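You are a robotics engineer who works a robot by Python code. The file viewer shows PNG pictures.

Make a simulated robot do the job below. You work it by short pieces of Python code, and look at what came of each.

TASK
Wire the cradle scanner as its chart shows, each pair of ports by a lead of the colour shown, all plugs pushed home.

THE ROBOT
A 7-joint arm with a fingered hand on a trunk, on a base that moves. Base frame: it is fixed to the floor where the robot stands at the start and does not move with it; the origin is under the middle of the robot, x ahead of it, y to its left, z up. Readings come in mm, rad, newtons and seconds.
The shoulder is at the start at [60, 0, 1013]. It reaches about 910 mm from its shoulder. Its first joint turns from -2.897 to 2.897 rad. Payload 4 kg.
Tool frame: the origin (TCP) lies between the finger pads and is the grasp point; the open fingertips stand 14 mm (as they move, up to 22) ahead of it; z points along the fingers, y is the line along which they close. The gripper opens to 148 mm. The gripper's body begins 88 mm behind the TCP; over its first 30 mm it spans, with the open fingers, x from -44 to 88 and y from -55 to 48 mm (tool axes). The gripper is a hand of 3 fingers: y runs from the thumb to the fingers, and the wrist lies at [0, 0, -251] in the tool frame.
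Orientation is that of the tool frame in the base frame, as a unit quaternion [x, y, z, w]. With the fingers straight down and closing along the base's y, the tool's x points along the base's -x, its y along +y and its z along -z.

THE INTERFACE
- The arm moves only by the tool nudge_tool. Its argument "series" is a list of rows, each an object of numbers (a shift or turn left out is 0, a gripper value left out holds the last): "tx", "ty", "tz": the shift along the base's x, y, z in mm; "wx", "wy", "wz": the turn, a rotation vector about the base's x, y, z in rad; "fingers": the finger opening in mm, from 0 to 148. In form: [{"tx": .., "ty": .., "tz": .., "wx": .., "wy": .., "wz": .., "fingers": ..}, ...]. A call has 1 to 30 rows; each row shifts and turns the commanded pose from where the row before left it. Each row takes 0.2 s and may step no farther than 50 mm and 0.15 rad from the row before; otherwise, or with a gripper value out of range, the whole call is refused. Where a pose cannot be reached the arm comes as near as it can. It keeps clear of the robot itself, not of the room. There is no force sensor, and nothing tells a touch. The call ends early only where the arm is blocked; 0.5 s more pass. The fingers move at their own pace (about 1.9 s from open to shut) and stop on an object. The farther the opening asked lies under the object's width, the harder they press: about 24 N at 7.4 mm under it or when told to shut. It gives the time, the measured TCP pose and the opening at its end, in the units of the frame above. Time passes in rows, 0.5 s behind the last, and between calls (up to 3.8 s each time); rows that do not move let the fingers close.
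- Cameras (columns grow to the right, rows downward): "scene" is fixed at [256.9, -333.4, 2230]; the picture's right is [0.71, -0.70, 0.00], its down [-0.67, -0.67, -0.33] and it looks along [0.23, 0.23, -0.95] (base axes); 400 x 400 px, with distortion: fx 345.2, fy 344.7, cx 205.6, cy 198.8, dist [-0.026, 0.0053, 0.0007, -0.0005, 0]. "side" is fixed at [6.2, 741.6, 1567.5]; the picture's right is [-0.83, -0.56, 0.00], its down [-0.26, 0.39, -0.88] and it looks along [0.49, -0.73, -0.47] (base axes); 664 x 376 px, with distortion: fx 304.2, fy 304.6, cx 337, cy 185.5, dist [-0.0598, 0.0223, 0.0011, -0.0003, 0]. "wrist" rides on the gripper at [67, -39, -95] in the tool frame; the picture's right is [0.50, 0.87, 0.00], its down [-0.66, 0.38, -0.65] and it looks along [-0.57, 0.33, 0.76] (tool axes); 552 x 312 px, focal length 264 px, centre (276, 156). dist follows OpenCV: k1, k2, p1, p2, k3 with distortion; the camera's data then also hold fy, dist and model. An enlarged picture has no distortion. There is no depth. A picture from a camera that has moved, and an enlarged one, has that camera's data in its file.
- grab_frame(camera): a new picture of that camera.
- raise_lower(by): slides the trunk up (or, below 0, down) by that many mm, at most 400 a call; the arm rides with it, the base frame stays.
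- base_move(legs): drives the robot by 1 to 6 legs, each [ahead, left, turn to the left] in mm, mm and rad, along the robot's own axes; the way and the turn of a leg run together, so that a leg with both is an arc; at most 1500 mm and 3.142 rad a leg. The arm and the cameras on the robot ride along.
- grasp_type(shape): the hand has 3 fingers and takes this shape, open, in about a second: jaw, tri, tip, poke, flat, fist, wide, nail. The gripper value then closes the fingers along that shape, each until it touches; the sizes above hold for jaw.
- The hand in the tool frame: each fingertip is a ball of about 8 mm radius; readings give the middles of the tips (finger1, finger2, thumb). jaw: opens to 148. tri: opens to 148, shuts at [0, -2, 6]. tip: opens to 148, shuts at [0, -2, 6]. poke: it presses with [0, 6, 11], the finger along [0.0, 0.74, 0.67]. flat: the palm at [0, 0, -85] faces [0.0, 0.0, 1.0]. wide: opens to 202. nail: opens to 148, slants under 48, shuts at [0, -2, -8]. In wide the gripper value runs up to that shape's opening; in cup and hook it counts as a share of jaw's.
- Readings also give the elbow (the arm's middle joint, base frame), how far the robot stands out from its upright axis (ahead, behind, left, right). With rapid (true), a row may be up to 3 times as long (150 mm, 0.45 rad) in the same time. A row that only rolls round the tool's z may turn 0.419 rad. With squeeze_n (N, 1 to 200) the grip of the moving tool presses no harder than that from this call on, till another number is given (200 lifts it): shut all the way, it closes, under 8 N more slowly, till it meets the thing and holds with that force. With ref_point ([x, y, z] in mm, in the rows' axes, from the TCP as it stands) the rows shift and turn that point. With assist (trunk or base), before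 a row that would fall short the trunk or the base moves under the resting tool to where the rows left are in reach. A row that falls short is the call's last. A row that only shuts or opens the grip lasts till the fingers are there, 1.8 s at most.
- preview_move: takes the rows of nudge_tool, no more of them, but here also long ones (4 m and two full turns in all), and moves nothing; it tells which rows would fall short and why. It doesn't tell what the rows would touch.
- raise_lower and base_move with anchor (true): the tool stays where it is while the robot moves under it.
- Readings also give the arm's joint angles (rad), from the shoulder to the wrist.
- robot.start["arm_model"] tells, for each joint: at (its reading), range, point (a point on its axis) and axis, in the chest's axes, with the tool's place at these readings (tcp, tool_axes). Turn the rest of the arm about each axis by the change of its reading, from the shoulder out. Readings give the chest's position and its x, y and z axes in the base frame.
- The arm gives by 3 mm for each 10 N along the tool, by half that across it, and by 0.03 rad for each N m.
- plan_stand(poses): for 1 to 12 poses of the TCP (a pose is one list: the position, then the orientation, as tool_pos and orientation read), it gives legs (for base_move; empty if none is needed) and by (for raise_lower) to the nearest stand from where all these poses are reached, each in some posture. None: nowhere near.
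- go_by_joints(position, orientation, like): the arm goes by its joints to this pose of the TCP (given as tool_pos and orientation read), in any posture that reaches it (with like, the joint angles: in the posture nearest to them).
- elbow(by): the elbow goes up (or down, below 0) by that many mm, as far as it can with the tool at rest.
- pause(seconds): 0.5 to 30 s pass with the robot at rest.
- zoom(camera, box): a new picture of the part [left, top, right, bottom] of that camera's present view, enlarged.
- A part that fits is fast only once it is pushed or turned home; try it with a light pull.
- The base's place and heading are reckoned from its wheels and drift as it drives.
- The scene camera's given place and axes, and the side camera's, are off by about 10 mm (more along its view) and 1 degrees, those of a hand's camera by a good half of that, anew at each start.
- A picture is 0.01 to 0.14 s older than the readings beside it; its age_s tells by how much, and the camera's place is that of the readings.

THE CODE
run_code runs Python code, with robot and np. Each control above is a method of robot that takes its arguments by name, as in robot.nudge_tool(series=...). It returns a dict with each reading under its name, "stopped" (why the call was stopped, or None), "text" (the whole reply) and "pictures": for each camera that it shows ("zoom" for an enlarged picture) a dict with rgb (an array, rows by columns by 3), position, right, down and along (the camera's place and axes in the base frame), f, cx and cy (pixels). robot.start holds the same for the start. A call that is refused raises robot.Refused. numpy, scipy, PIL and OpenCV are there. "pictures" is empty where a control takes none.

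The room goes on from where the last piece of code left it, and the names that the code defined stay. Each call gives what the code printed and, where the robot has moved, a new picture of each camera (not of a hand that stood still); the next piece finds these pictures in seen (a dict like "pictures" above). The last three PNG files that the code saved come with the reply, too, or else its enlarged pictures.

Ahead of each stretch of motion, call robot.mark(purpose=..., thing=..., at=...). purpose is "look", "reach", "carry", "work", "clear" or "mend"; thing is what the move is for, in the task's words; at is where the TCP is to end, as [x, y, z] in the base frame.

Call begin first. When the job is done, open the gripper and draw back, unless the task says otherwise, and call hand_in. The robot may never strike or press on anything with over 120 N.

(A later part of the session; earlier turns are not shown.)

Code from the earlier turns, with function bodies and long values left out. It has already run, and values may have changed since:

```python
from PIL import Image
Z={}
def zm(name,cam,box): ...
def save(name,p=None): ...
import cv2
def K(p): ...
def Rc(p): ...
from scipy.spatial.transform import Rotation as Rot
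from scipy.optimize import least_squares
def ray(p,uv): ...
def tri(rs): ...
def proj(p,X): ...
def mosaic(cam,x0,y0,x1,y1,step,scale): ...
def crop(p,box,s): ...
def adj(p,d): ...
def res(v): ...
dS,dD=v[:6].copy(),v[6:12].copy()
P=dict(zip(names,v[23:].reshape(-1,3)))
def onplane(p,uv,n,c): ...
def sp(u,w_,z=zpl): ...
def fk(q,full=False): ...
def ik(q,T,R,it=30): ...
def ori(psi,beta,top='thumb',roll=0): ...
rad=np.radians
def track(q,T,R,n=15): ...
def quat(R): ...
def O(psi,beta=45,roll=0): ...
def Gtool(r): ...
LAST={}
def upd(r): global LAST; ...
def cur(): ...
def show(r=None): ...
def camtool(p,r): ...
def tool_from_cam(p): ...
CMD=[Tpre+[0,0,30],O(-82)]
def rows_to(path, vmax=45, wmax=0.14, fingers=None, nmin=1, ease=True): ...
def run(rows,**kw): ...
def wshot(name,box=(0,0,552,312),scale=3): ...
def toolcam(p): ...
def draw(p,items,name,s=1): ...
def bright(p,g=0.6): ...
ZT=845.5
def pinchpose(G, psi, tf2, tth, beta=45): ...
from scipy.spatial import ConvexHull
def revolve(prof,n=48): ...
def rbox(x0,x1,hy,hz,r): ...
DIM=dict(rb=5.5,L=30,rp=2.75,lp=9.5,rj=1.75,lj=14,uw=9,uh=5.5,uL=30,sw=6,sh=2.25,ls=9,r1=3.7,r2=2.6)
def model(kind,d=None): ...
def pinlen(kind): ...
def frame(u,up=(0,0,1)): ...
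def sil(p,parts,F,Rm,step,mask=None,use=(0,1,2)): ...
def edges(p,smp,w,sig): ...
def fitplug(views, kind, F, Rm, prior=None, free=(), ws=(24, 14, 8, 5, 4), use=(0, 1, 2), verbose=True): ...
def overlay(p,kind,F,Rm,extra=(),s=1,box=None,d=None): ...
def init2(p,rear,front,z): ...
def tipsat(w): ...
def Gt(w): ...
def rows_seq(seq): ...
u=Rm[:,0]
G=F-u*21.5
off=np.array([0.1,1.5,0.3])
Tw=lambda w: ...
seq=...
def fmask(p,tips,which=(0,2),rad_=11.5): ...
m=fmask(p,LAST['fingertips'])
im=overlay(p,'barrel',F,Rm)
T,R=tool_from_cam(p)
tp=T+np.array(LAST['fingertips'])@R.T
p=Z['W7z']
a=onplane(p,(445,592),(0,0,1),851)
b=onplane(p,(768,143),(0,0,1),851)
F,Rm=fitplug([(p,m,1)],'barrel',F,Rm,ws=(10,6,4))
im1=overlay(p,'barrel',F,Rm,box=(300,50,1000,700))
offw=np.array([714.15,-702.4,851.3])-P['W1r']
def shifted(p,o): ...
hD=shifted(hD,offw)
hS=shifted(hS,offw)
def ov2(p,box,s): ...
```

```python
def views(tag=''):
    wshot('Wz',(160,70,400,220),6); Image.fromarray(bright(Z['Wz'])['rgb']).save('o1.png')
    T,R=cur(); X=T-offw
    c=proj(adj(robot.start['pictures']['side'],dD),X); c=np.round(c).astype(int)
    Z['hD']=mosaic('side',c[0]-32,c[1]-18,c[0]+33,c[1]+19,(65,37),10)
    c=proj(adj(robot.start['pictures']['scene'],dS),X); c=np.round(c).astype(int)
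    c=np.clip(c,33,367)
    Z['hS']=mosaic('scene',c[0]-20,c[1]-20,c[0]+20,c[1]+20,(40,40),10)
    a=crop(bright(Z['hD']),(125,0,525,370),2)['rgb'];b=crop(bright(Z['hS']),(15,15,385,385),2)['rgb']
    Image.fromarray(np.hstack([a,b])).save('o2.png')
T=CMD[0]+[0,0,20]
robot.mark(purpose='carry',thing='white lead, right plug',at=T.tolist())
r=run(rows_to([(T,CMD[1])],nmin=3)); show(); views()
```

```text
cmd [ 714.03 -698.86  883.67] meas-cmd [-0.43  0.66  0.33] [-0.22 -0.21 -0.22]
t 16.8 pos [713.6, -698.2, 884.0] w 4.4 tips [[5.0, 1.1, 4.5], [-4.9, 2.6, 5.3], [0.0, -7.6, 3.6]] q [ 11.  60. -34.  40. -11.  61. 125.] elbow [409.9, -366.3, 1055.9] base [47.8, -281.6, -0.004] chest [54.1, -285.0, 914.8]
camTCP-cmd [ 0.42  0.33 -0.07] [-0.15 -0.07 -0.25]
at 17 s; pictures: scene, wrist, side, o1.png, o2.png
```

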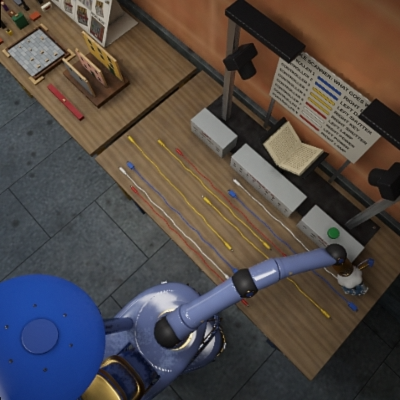

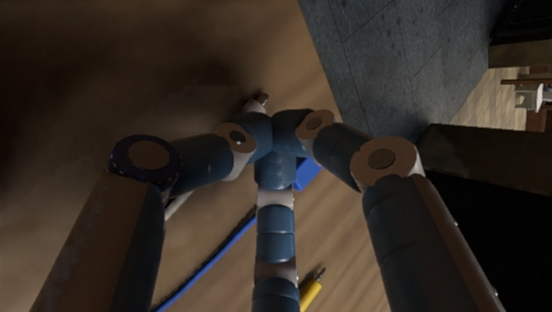

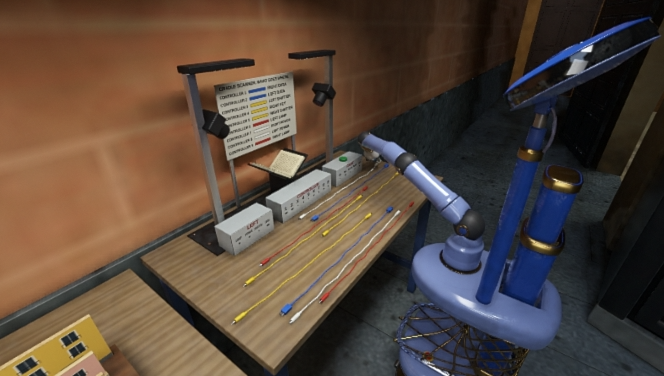

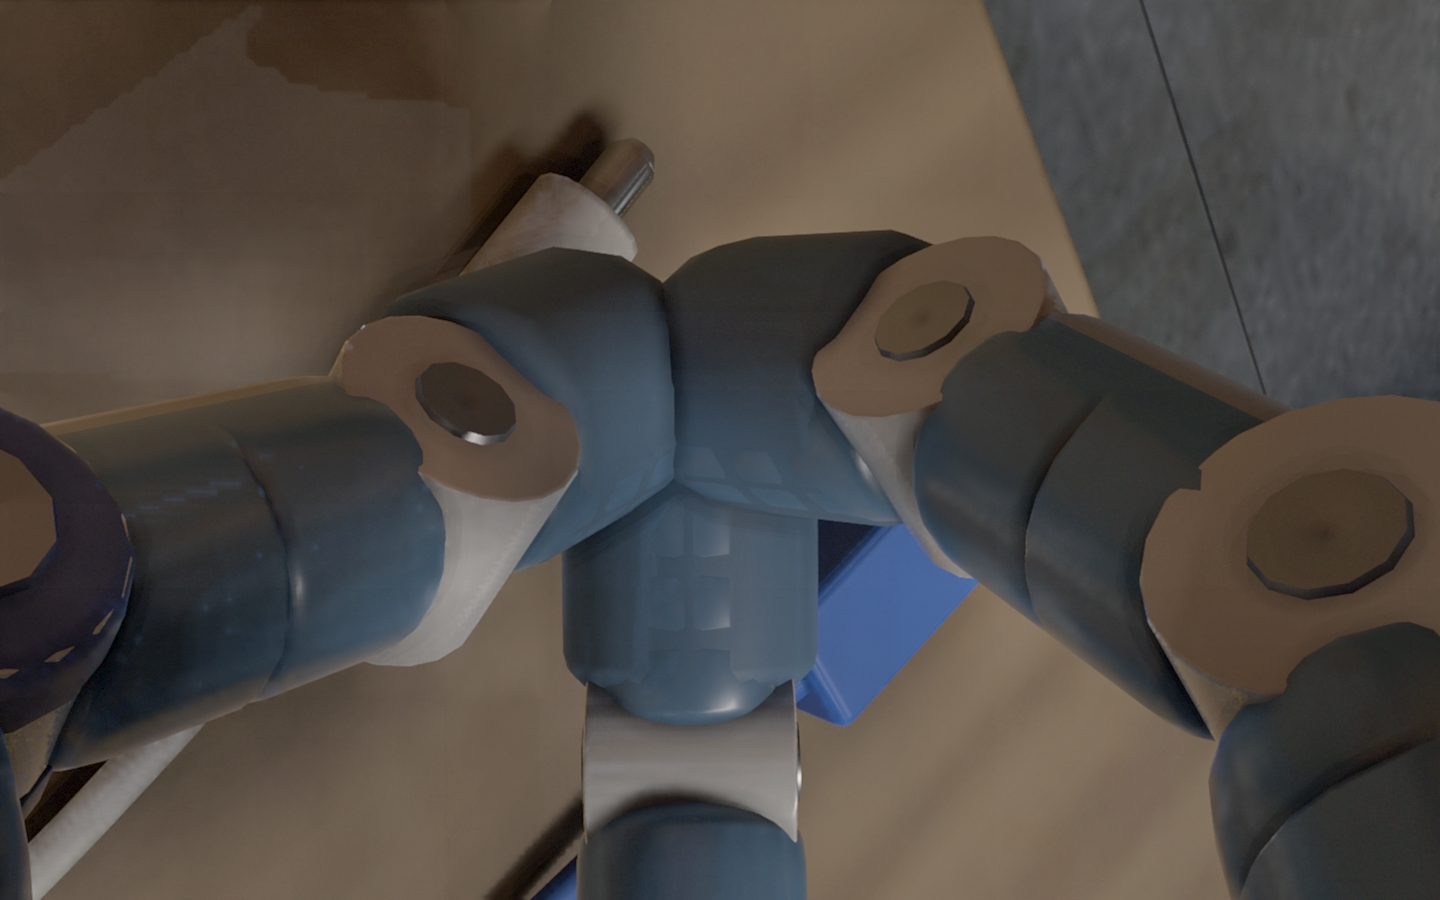

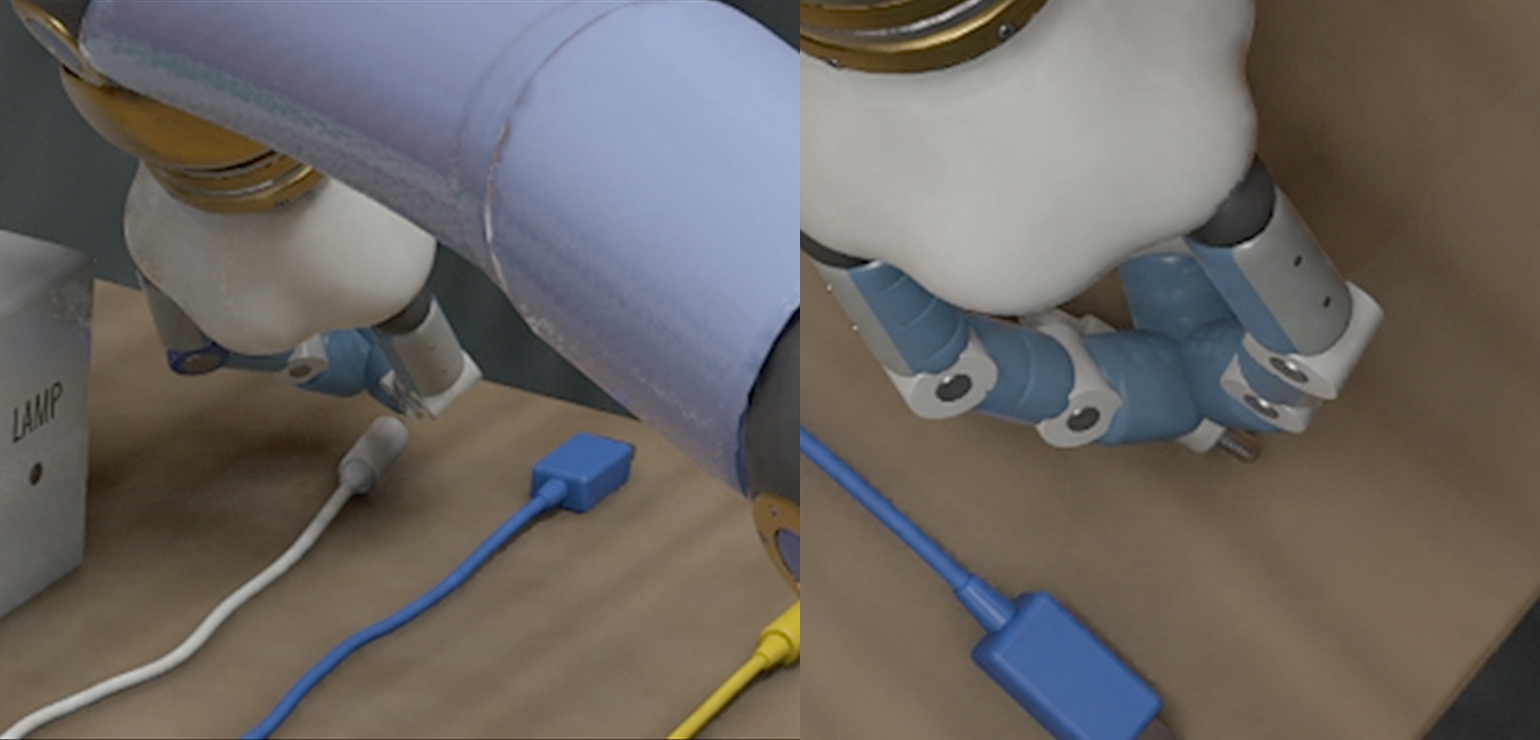

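```python
p=Z['Wz']; m=fmask(p,LAST['fingertips'])
b=onplane(p,(594,215),(0,0,1),851)
F,Rm=fitplug([(p,m,1)],'barrel',b,frame([0.26,-0.96,0]),prior=lambda F,R:[R[2,0]*300,(F[2]-851)*5]); print(F,Rm[:,0])
u=Rm[:,0]; psi=np.degrees(np.arctan2(u[1],u[0])); print(psi)
G=F-u*21.5; G[2]=845+8+4
R=O(psi); off=np.array([0,0.7,0])
T=G-R@Gt(34)-off
robot.mark(purpose='mend',thing='white lead, right plug',at=T.tolist())
rows=[dict(fingers=34),dict(tz=0)]+rows_to([(T,R)],nmin=4)
r=run(rows); show(); views()
p=Z['Wz']; m=fmask(p,LAST['fingertips'])
F,Rm=fitplug([(p,m,1)],'barrel',F,Rm,prior=lambda F,R:[R[2,0]*300]); print(F,Rm[:,0])
T,R=tool_from_cam(p); tp=T+np.array(LAST['fingertips'])@R.T; print((tp-F)@frame(Rm[:,0]))
Image.fromarray(overlay(p,'barrel',F,Rm)).save('o1.png')
```

```text
fit n 61 med 0.45 {}
[ 718.95 -723.93  841.52] [ 0.17 -0.98 -0.  ]
-79.96667035952781
cmd [ 715.99 -707.88  869.98] meas-cmd [-0.49 -0.22  0.12] [-0.28  0.07  0.34]
t 19.0 pos [715.5, -708.1, 870.1] w 33.3 tips [[22.1, 13.1, 6.7], [-22.0, 13.1, 6.4], [-0.1, -25.1, 6.0]] q [ 11.  58. -33.  46. -11.  53. 122.] elbow [406.9, -363.5, 1061.6] base [47.8, -281.6, -0.004] chest [53.9, -284.9, 914.9]
camTCP-cmd [ 0.08  0.47 -0.08] [-0.13  0.12  0.23]
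fit n 155 med 0.04 {}
[ 721.82 -720.06  849.02] [ 0.19 -0.98  0.  ]
[[  9.4   -3.76  34.34]
 [-17.98 -25.62   7.57]
 [-17.96  18.41   7.65]]
at 19 s; pictures: scene, wrist, side, o2.png, o1.png
```

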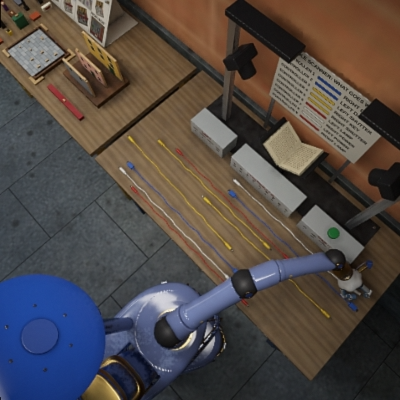

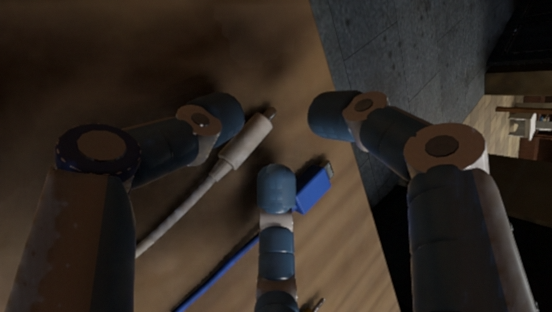

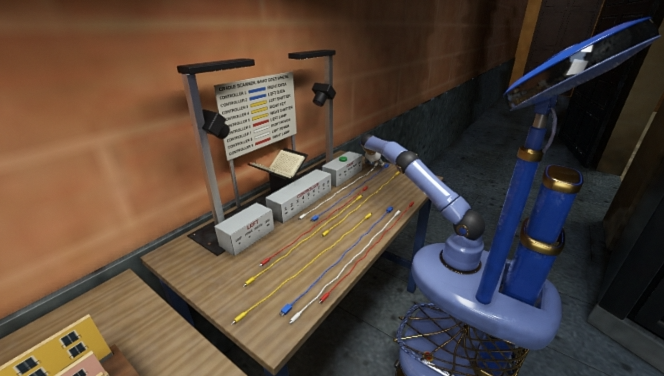

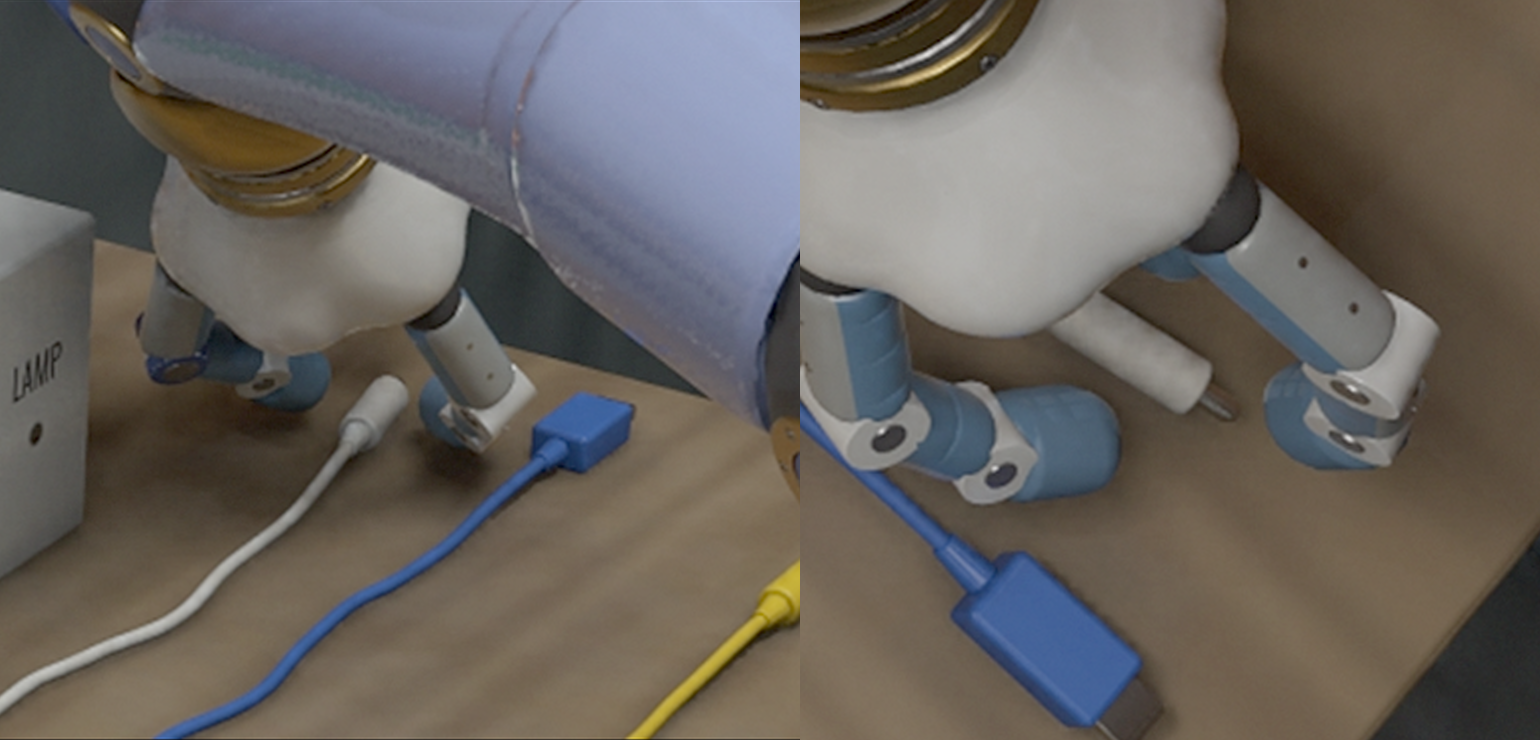

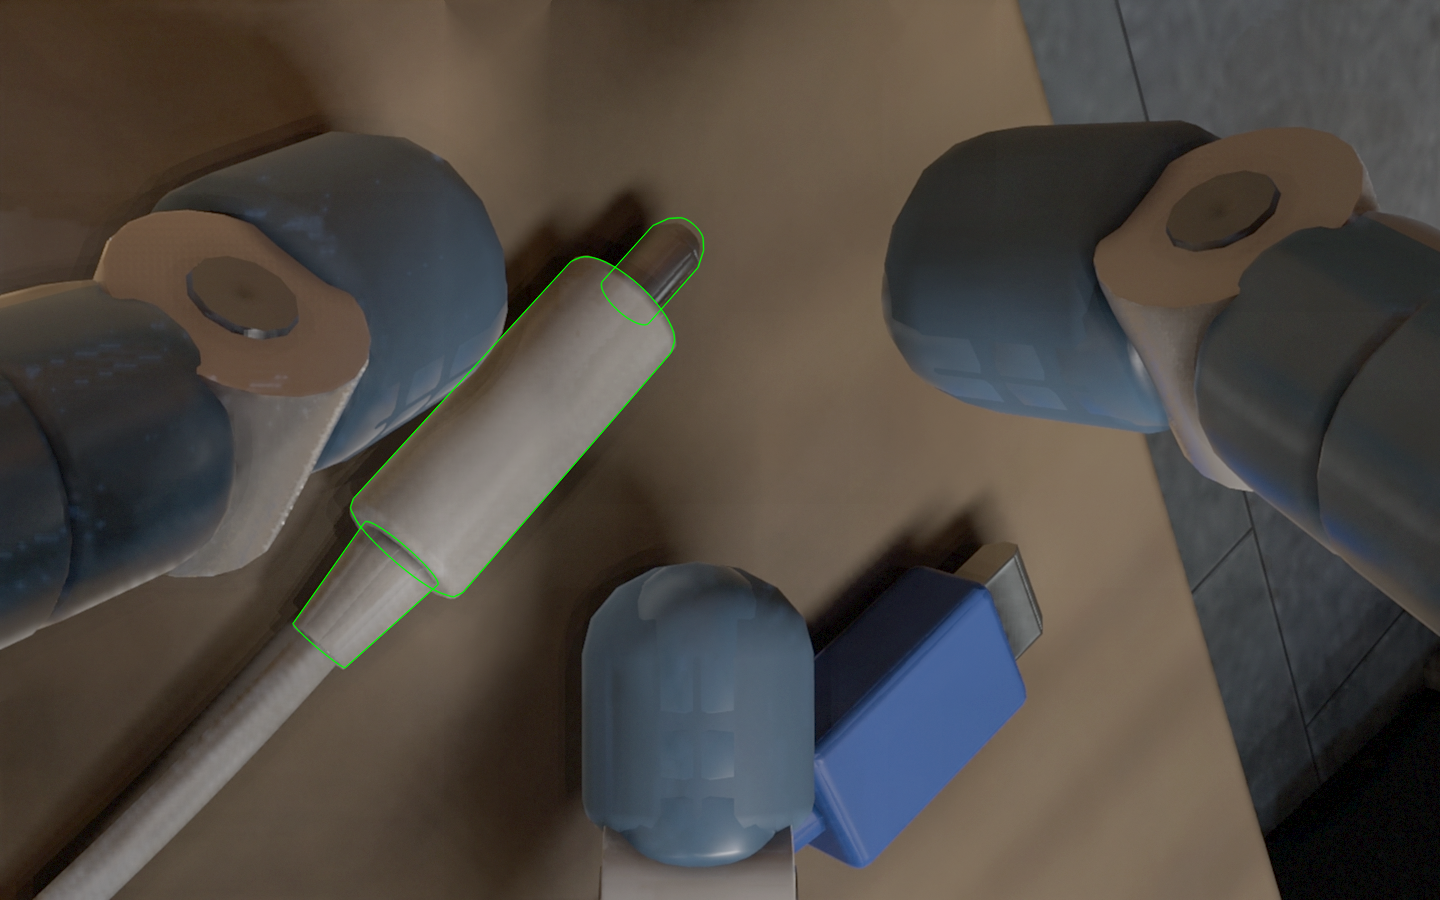

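```python
def rel(p,kind,F,Rm):
    T,R=tool_from_cam(p); tp=T+np.array(LAST['fingertips'])@R.T; return (tp-F)@frame(Rm[:,0])
def refit(kind,F,Rm,flat=True,ws=(24,14,8,5,4),name='o1',use=(0,1,2)):
    p=Z['Wz']; m=fmask(p,LAST['fingertips'])
    F,Rm=fitplug([(p,m,1)],kind,F,Rm,prior=(lambda F,R:[R[2,0]*300]) if flat else None,ws=ws,use=use); print('F',F,'u',Rm[:,0]); print(rel(p,kind,F,Rm))
    Image.fromarray(overlay(p,kind,F,Rm)).save(name+'.png'); return F,Rm
u=Rm[:,0]; psi=np.degrees(np.arctan2(u[1],u[0]))
off=tool_from_cam(Z['Wz'])[0]-CMD[0]
R=O(psi); G=F-u*22
T=G-R@Gt(26)-off
T1=T+[0,0,3.5]-u*1.2
robot.mark(purpose='mend',thing='white lead, right plug',at=T.tolist())
r=run(rows_seq([(T1+[0,0,1],R,None),(T1,R,26),(T+[0,0,1]-u*1.2,R,None),(T-u*1.2,R,None),(T-u*1.2,R,None)])); show(); views()
F,Rm=refit('barrel',F,Rm)
```

```text
cmd [ 717.97 -700.76  860.64] meas-cmd [0.43 0.36 0.06] [-0.23  0.08  0.03]
t 20.2 pos [718.4, -700.4, 860.7] w 26.5 tips [[17.6, 10.0, 5.7], [-18.2, 9.9, 6.5], [0.6, -19.6, 4.7]] q [  9.  58. -33.  48. -12.  52. 123.] elbow [408.3, -355.2, 1068.5] base [47.8, -281.6, -0.004] chest [54.0, -284.9, 914.9]
camTCP-cmd [-0.8   1.56  1.2 ] [-0.2   0.11  0.03]
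fit n 144 med 0.05 {}
F [ 720.61 -720.51  849.81] u [ 0.19 -0.98  0.  ]
[[ -3.25   0.78  22.37]
 [-24.55 -17.14  -0.16]
 [-24.84  17.81   2.11]]
at 20 s; pictures: scene, wrist, side, o2.png, o1.png
```

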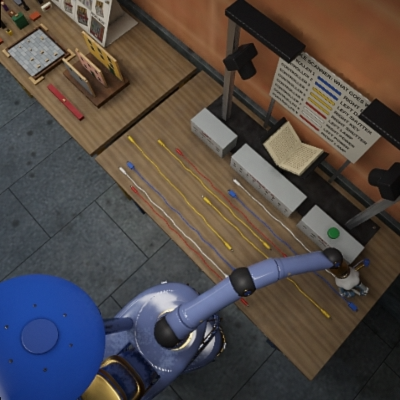

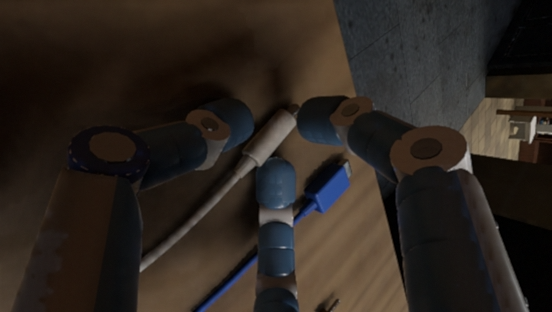

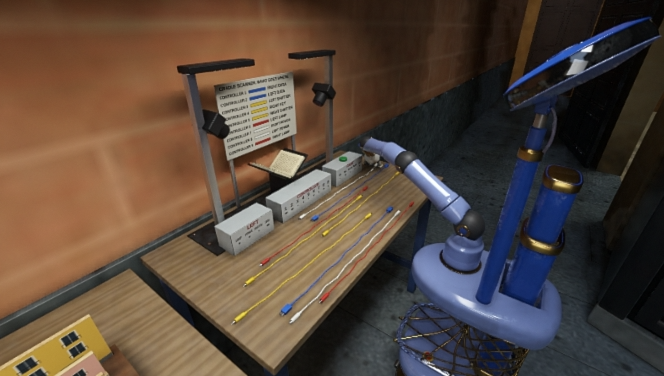

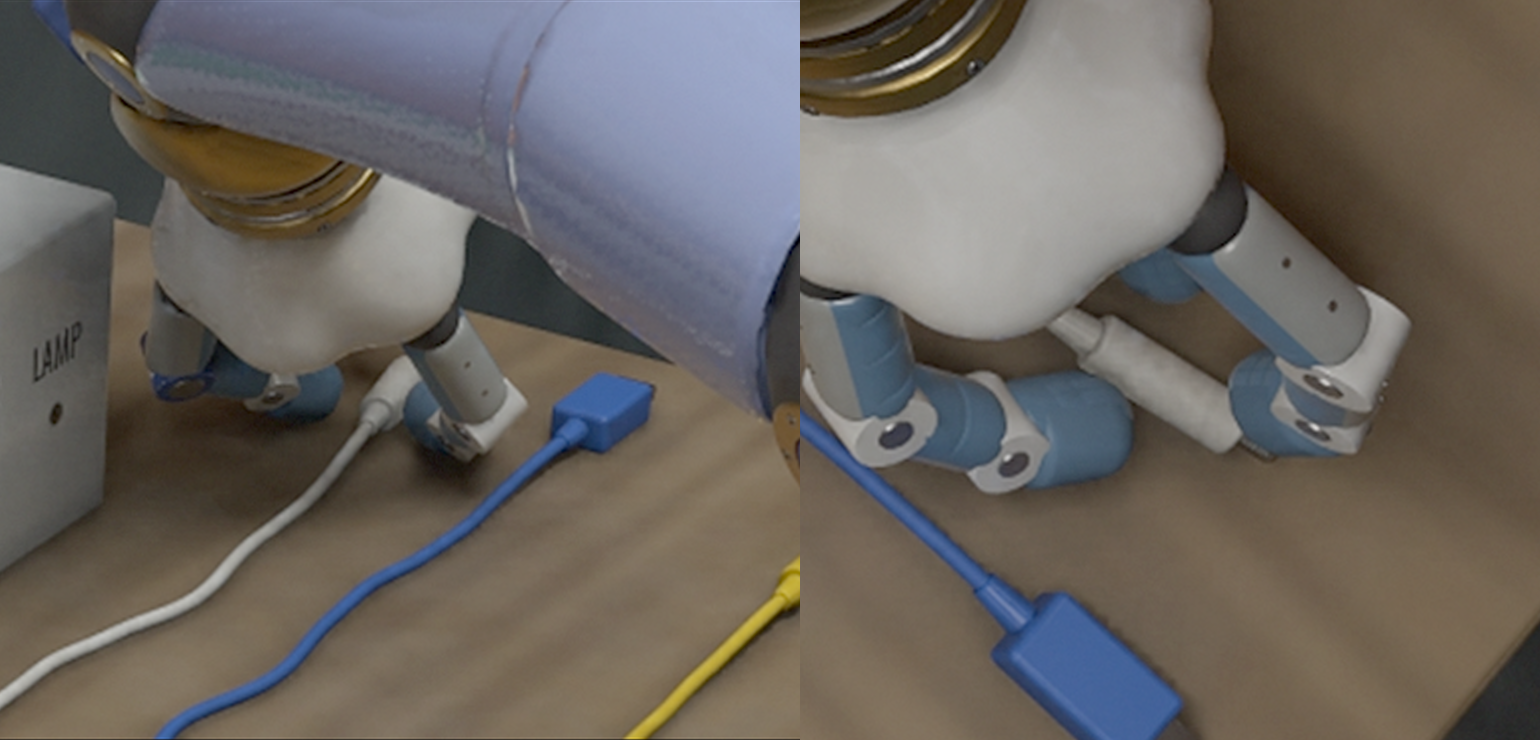

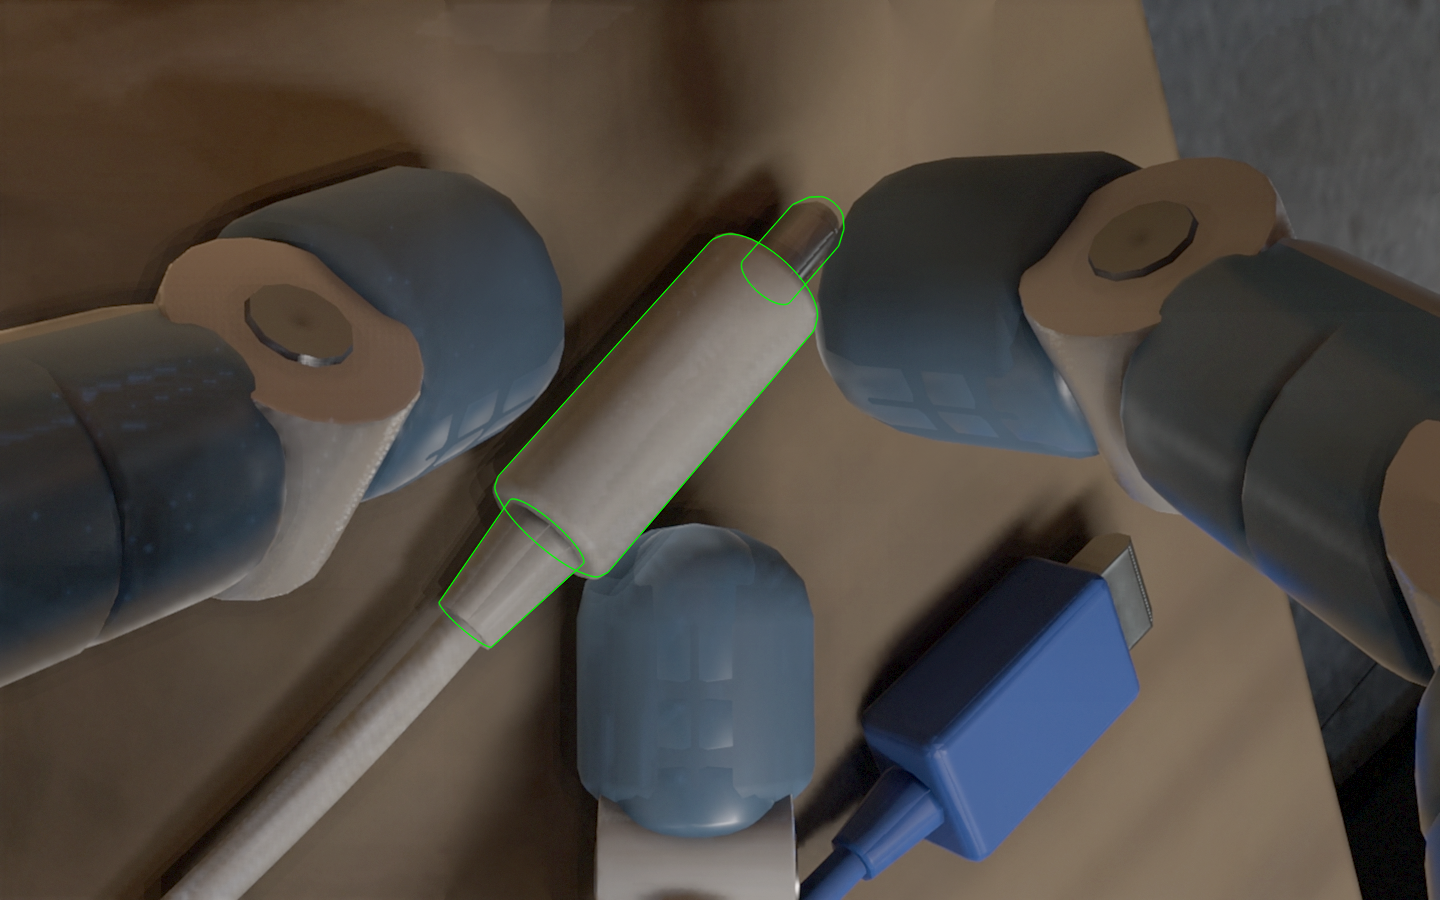

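```python
def Fcmd(F):
    T,R=tool_from_cam(Z['Wz']); return CMD[0]+CMD[1]@(R.T@(F-T))
print(Fcmd(F))
r=run([dict(tz=-2),dict(tz=-1.5)]); show(); views()
F,Rm=refit('barrel',F,Rm); print(Fcmd(F))
```

```text
[ 721.42 -722.03  848.55]
cmd [ 717.97 -700.76  857.14] meas-cmd [0.83 0.76 3.06] [-0.41 -0.29 -0.05]
t 20.8 pos [718.8, -700.0, 860.2] w 26.8 tips [[18.1, 10.5, 6.0], [-18.2, 9.9, 6.5], [0.2, -19.0, 5.2]] q [  9.  58. -33.  49. -12.  51. 123.] elbow [408.0, -358.3, 1067.4] base [47.8, -281.6, -0.004] chest [53.8, -284.7, 915.0]
camTCP-cmd [0.84 1.24 3.89] [-0.35 -0.22 -0.1 ]
fit n 147 med 0.12 {}
F [ 721.5  -721.23  848.69] u [ 0.18 -0.98 -0.  ]
[[ -2.9    1.29  23.03]
 [-24.71 -16.4    0.01]
 [-24.79  17.82   2.08]]
[ 720.66 -722.39  844.65]
at 21 s; pictures: scene, wrist, side, o2.png, o1.png
```

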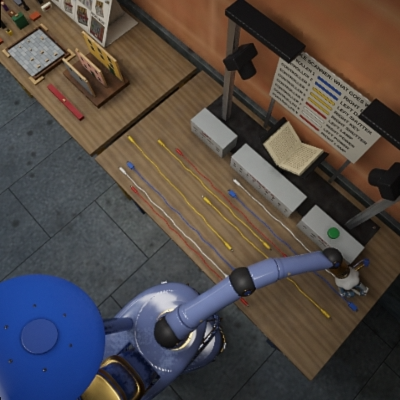

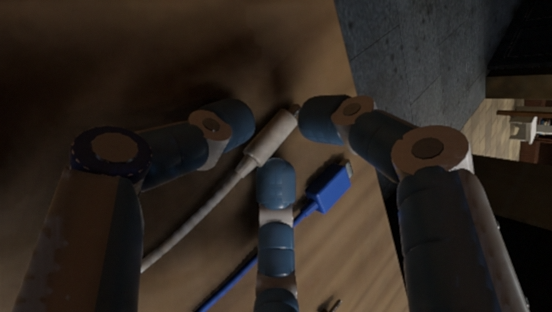

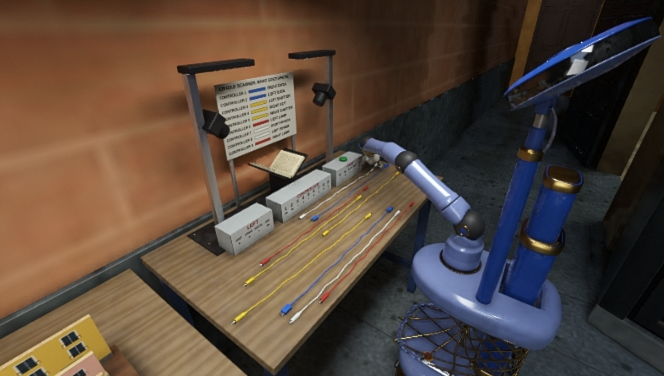

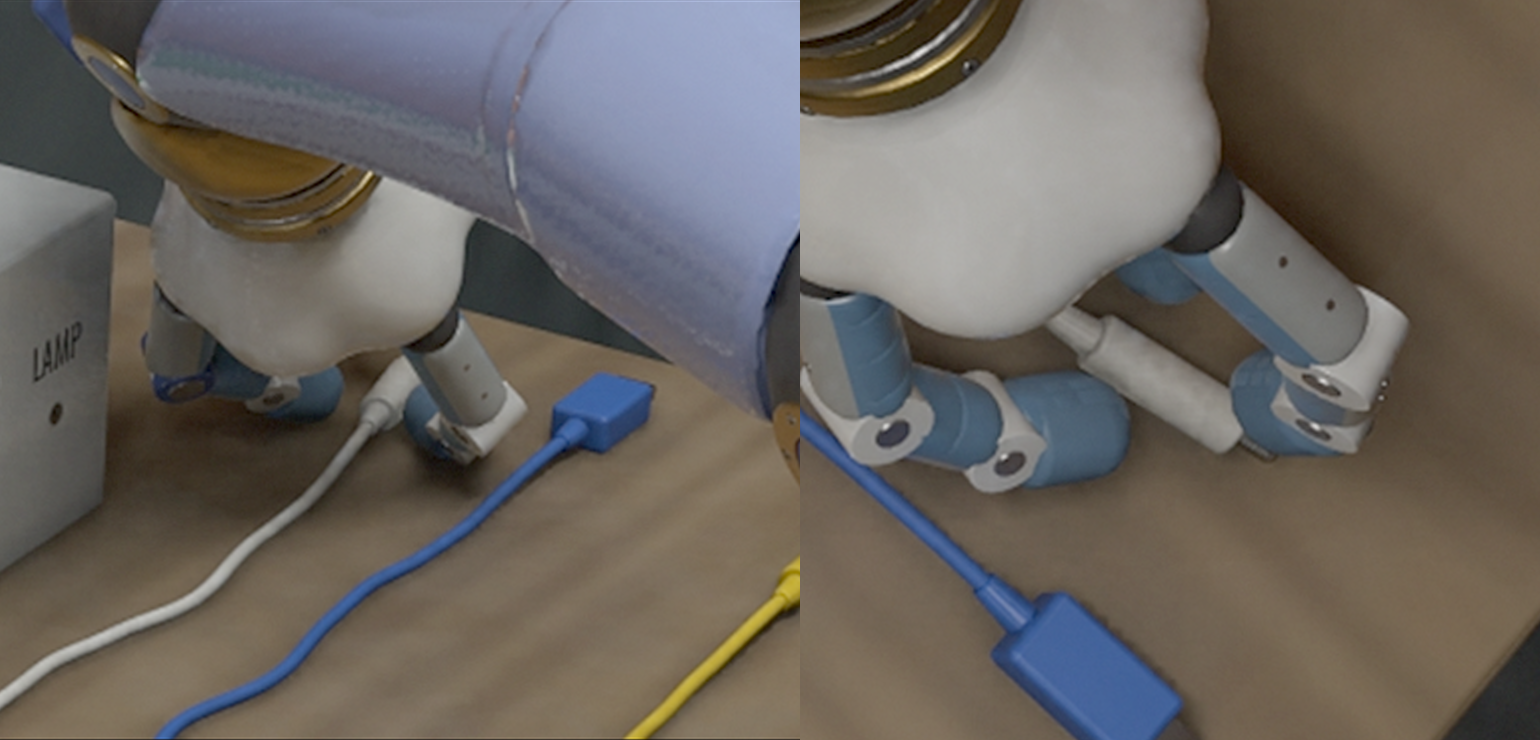

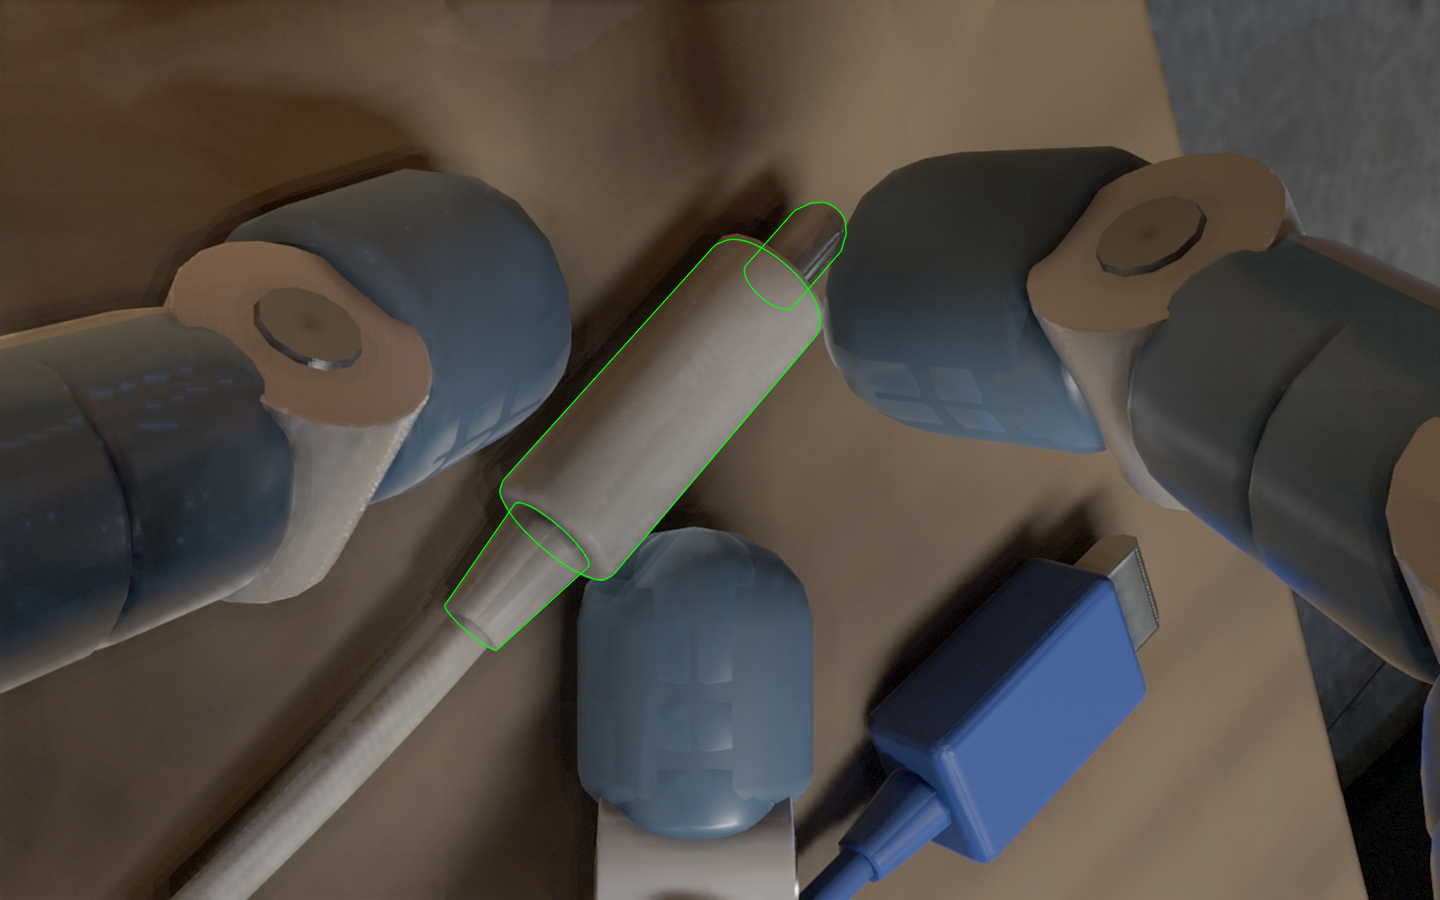

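```python
r=run([dict(tz=1.0,fingers=19),dict(tz=0,fingers=12),dict(tz=0),dict(tz=0)]); show(); views()
F,Rm=refit('barrel',F,Rm,flat=False); print(Fcmd(F))
```

```text
cmd [ 717.97 -700.76  858.14] meas-cmd [ 0.23  0.36 -0.34] [-0.04  0.23 -0.02]
t 22.1 pos [718.2, -700.4, 857.8] w 17.0 tips [[5.7, 3.2, 2.1], [-7.1, 7.5, 3.1], [-0.5, -13.4, 4.5]] q [ 10.  58. -33.  48. -12.  51. 122.] elbow [406.7, -355.6, 1065.1] base [47.8, -281.6, -0.004] chest [54.0, -285.0, 914.8]
camTCP-cmd [-0.68  0.35 -0.13] [0.06 0.12 0.05]
fit n 102 med 0.38 {}
F [ 717.52 -723.7   844.47] u [ 0.16 -0.99 -0.03]
[[-17.45   3.75  16.13]
 [-22.55  -6.55   8.97]
 [-25.4   14.76   4.51]]
[ 718.2  -724.07  844.62]
at 22 s; pictures: scene, wrist, side, o2.png, o1.png
```

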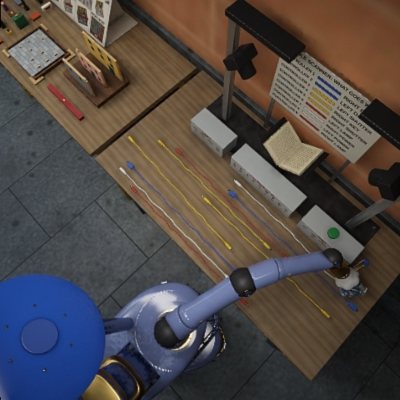

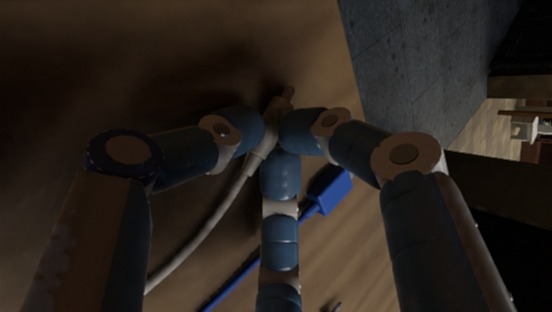

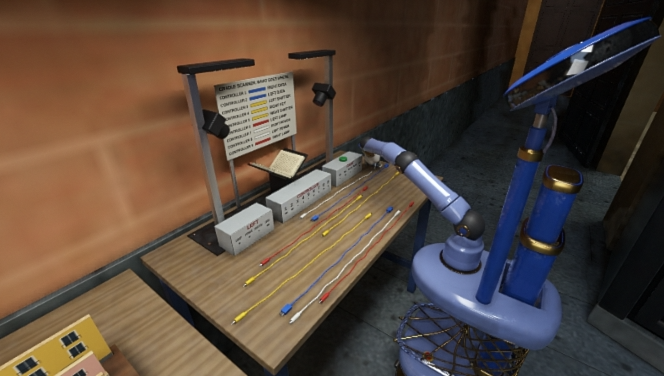

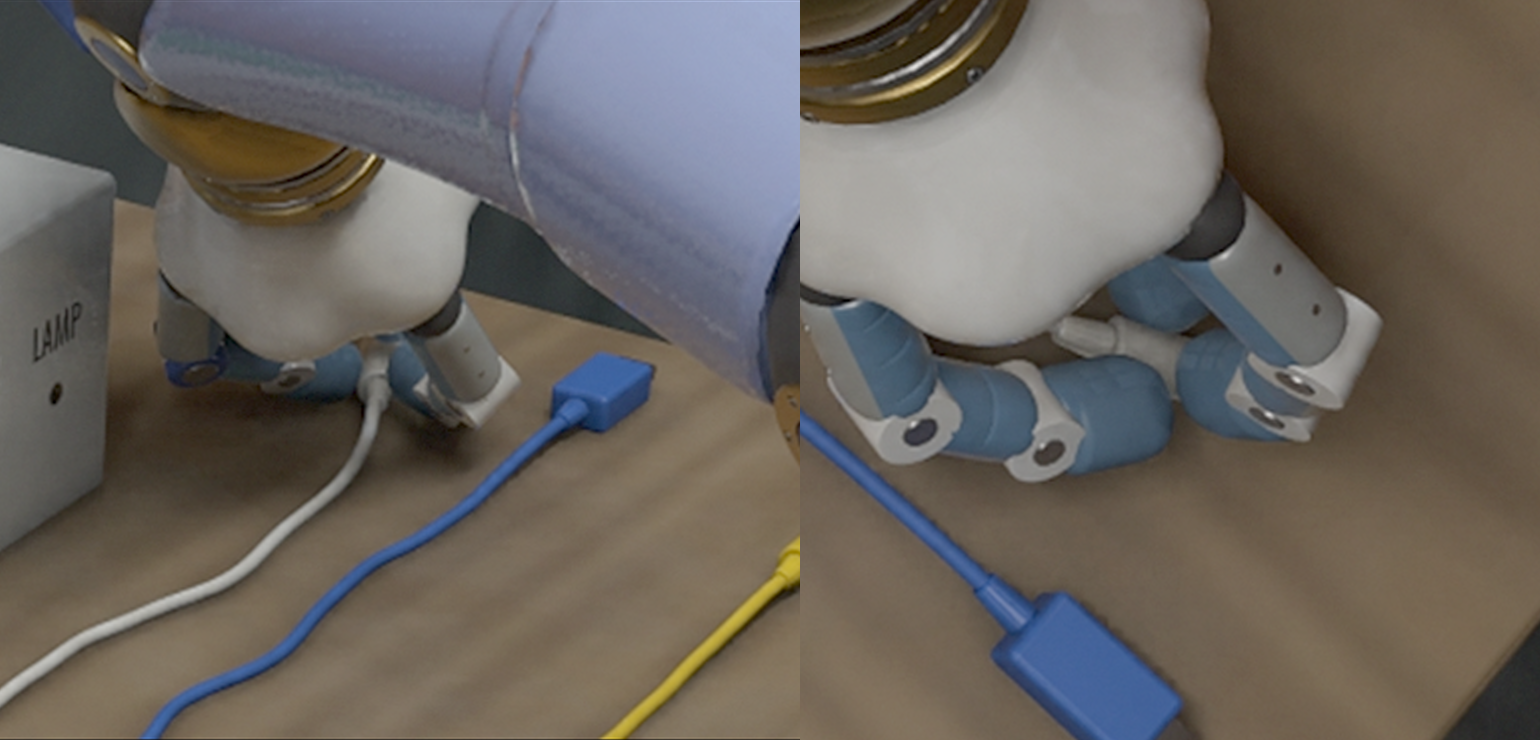

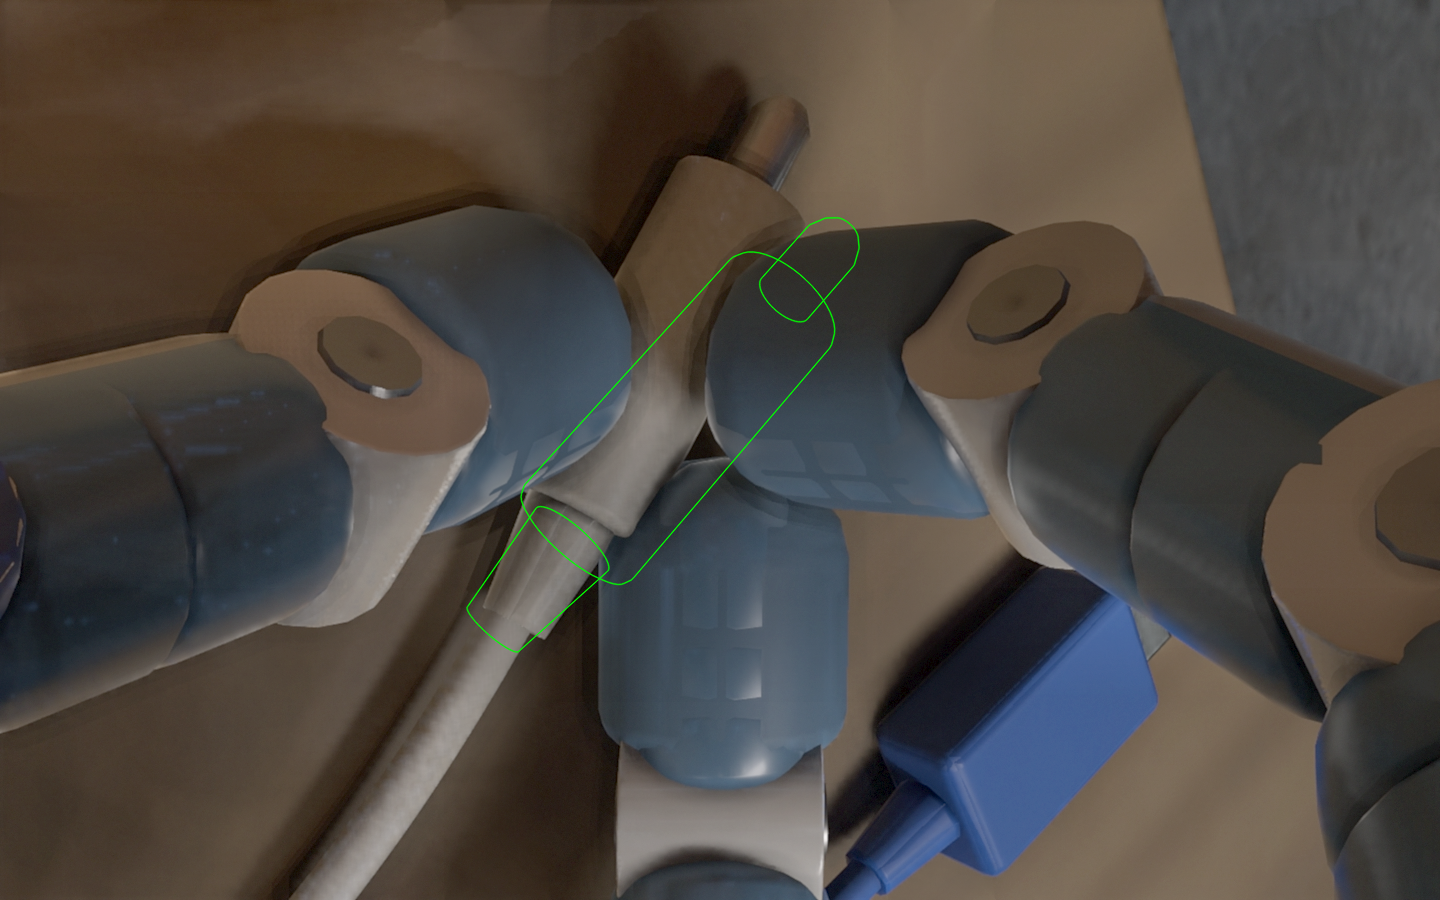

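```python
def initpts(p,kind,A,B,sa,sb,pitch=0):
    # A,B: pixels of axis points at positions sa<sb; assumed pitch in deg
    (o,da),(_,db)=ray(p,A),ray(p,B)
    def f(x): 
        d=db*x[1]-da*x[0]; return [np.linalg.norm(d)-(sb-sa),d[2]-np.sin(rad(pitch))*(sb-sa)]
    x=least_squares(f,[120,120]).x; a=o+da*x[0];b=o+db*x[1];u=(b-a)/np.linalg.norm(b-a)
    return b-u*sb,frame(u)
F,Rm=initpts(Z['Wz'],'barrel',(515,622),(785,108),-40,9.3); print(F,Rm[:,0])
F,Rm=refit('barrel',F,Rm,flat=False,ws=(14,8,5,4,4))
```

```text
[ 728.69 -721.63  846.34] [ 0.45 -0.89  0.  ]
fit n 118 med 0.15 {}
F [ 729.78 -720.89  848.39] u [ 0.4  -0.91 -0.06]
[[-18.57  -4.41  11.64]
 [-25.89 -13.01   4.19]
 [-23.09   8.36  -0.02]]
at 22 s; pictures: o1.png
```

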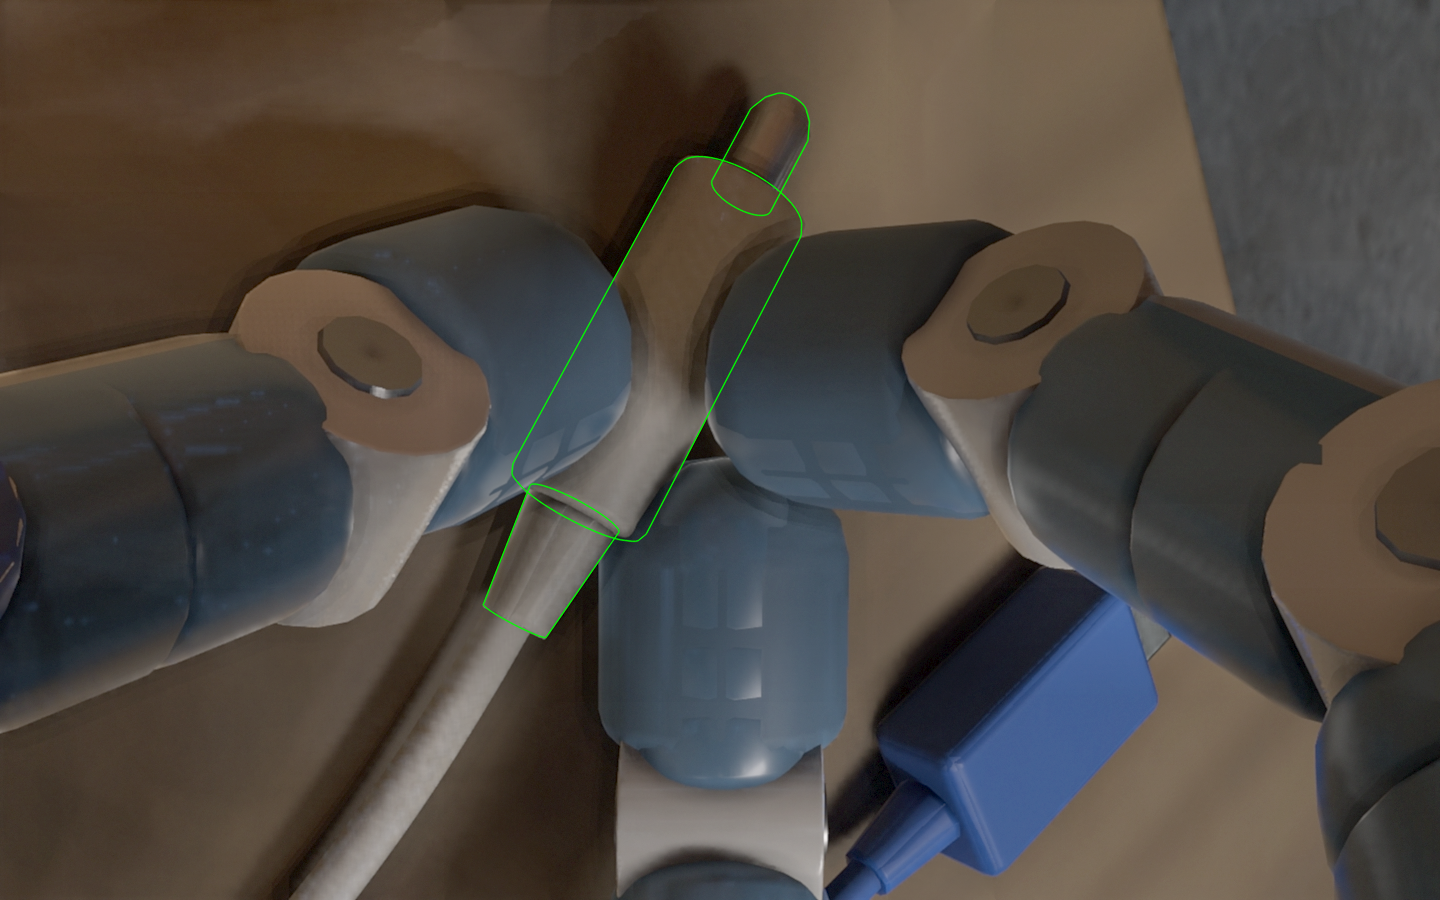

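```python
def totool(F,Rm):
    T,R=tool_from_cam(Z['Wz']); return R.T@(F-T),R.T@Rm
def fromtool(Ft,Rt):
    T,R=tool_from_cam(Z['Wz']); return T+R@Ft,R@Rt
Ft,Rt=totool(F,Rm)
robot.mark(purpose='carry',thing='white lead, right plug',at=(CMD[0]+[0,0,20]).tolist())
r=run([dict(tz=4),dict(tz=8),dict(tz=8)]); show(); views()
F,Rm=refit('barrel',*fromtool(Ft,Rt),flat=False)
```

```text
cmd [ 717.97 -700.76  878.14] meas-cmd [ 2.23  1.16 -1.14] [-0.04 -0.01  0.08]
t 23.2 pos [720.2, -699.6, 877.0] w 13.1 tips [[5.4, 2.1, 2.1], [-8.3, 5.2, 3.6], [0.2, -11.0, 3.5]] q [ 10.  58. -33.  46. -11.  54. 121.] elbow [406.9, -360.5, 1067.6] base [47.8, -281.6, -0.004] chest [54.1, -285.0, 914.8]
camTCP-cmd [ 1.42  1.38 -0.9 ] [ 0.09  0.08 -0.02]
fit n 110 med 0.54 {}
F [ 732.35 -719.25  867.7 ] u [ 0.39 -0.91 -0.09]
[[-18.83  -4.39  10.4 ]
 [-26.19 -12.36   1.35]
 [-22.78   5.62   1.2 ]]
at 23 s; pictures: scene, wrist, side, o2.png, o1.png
```

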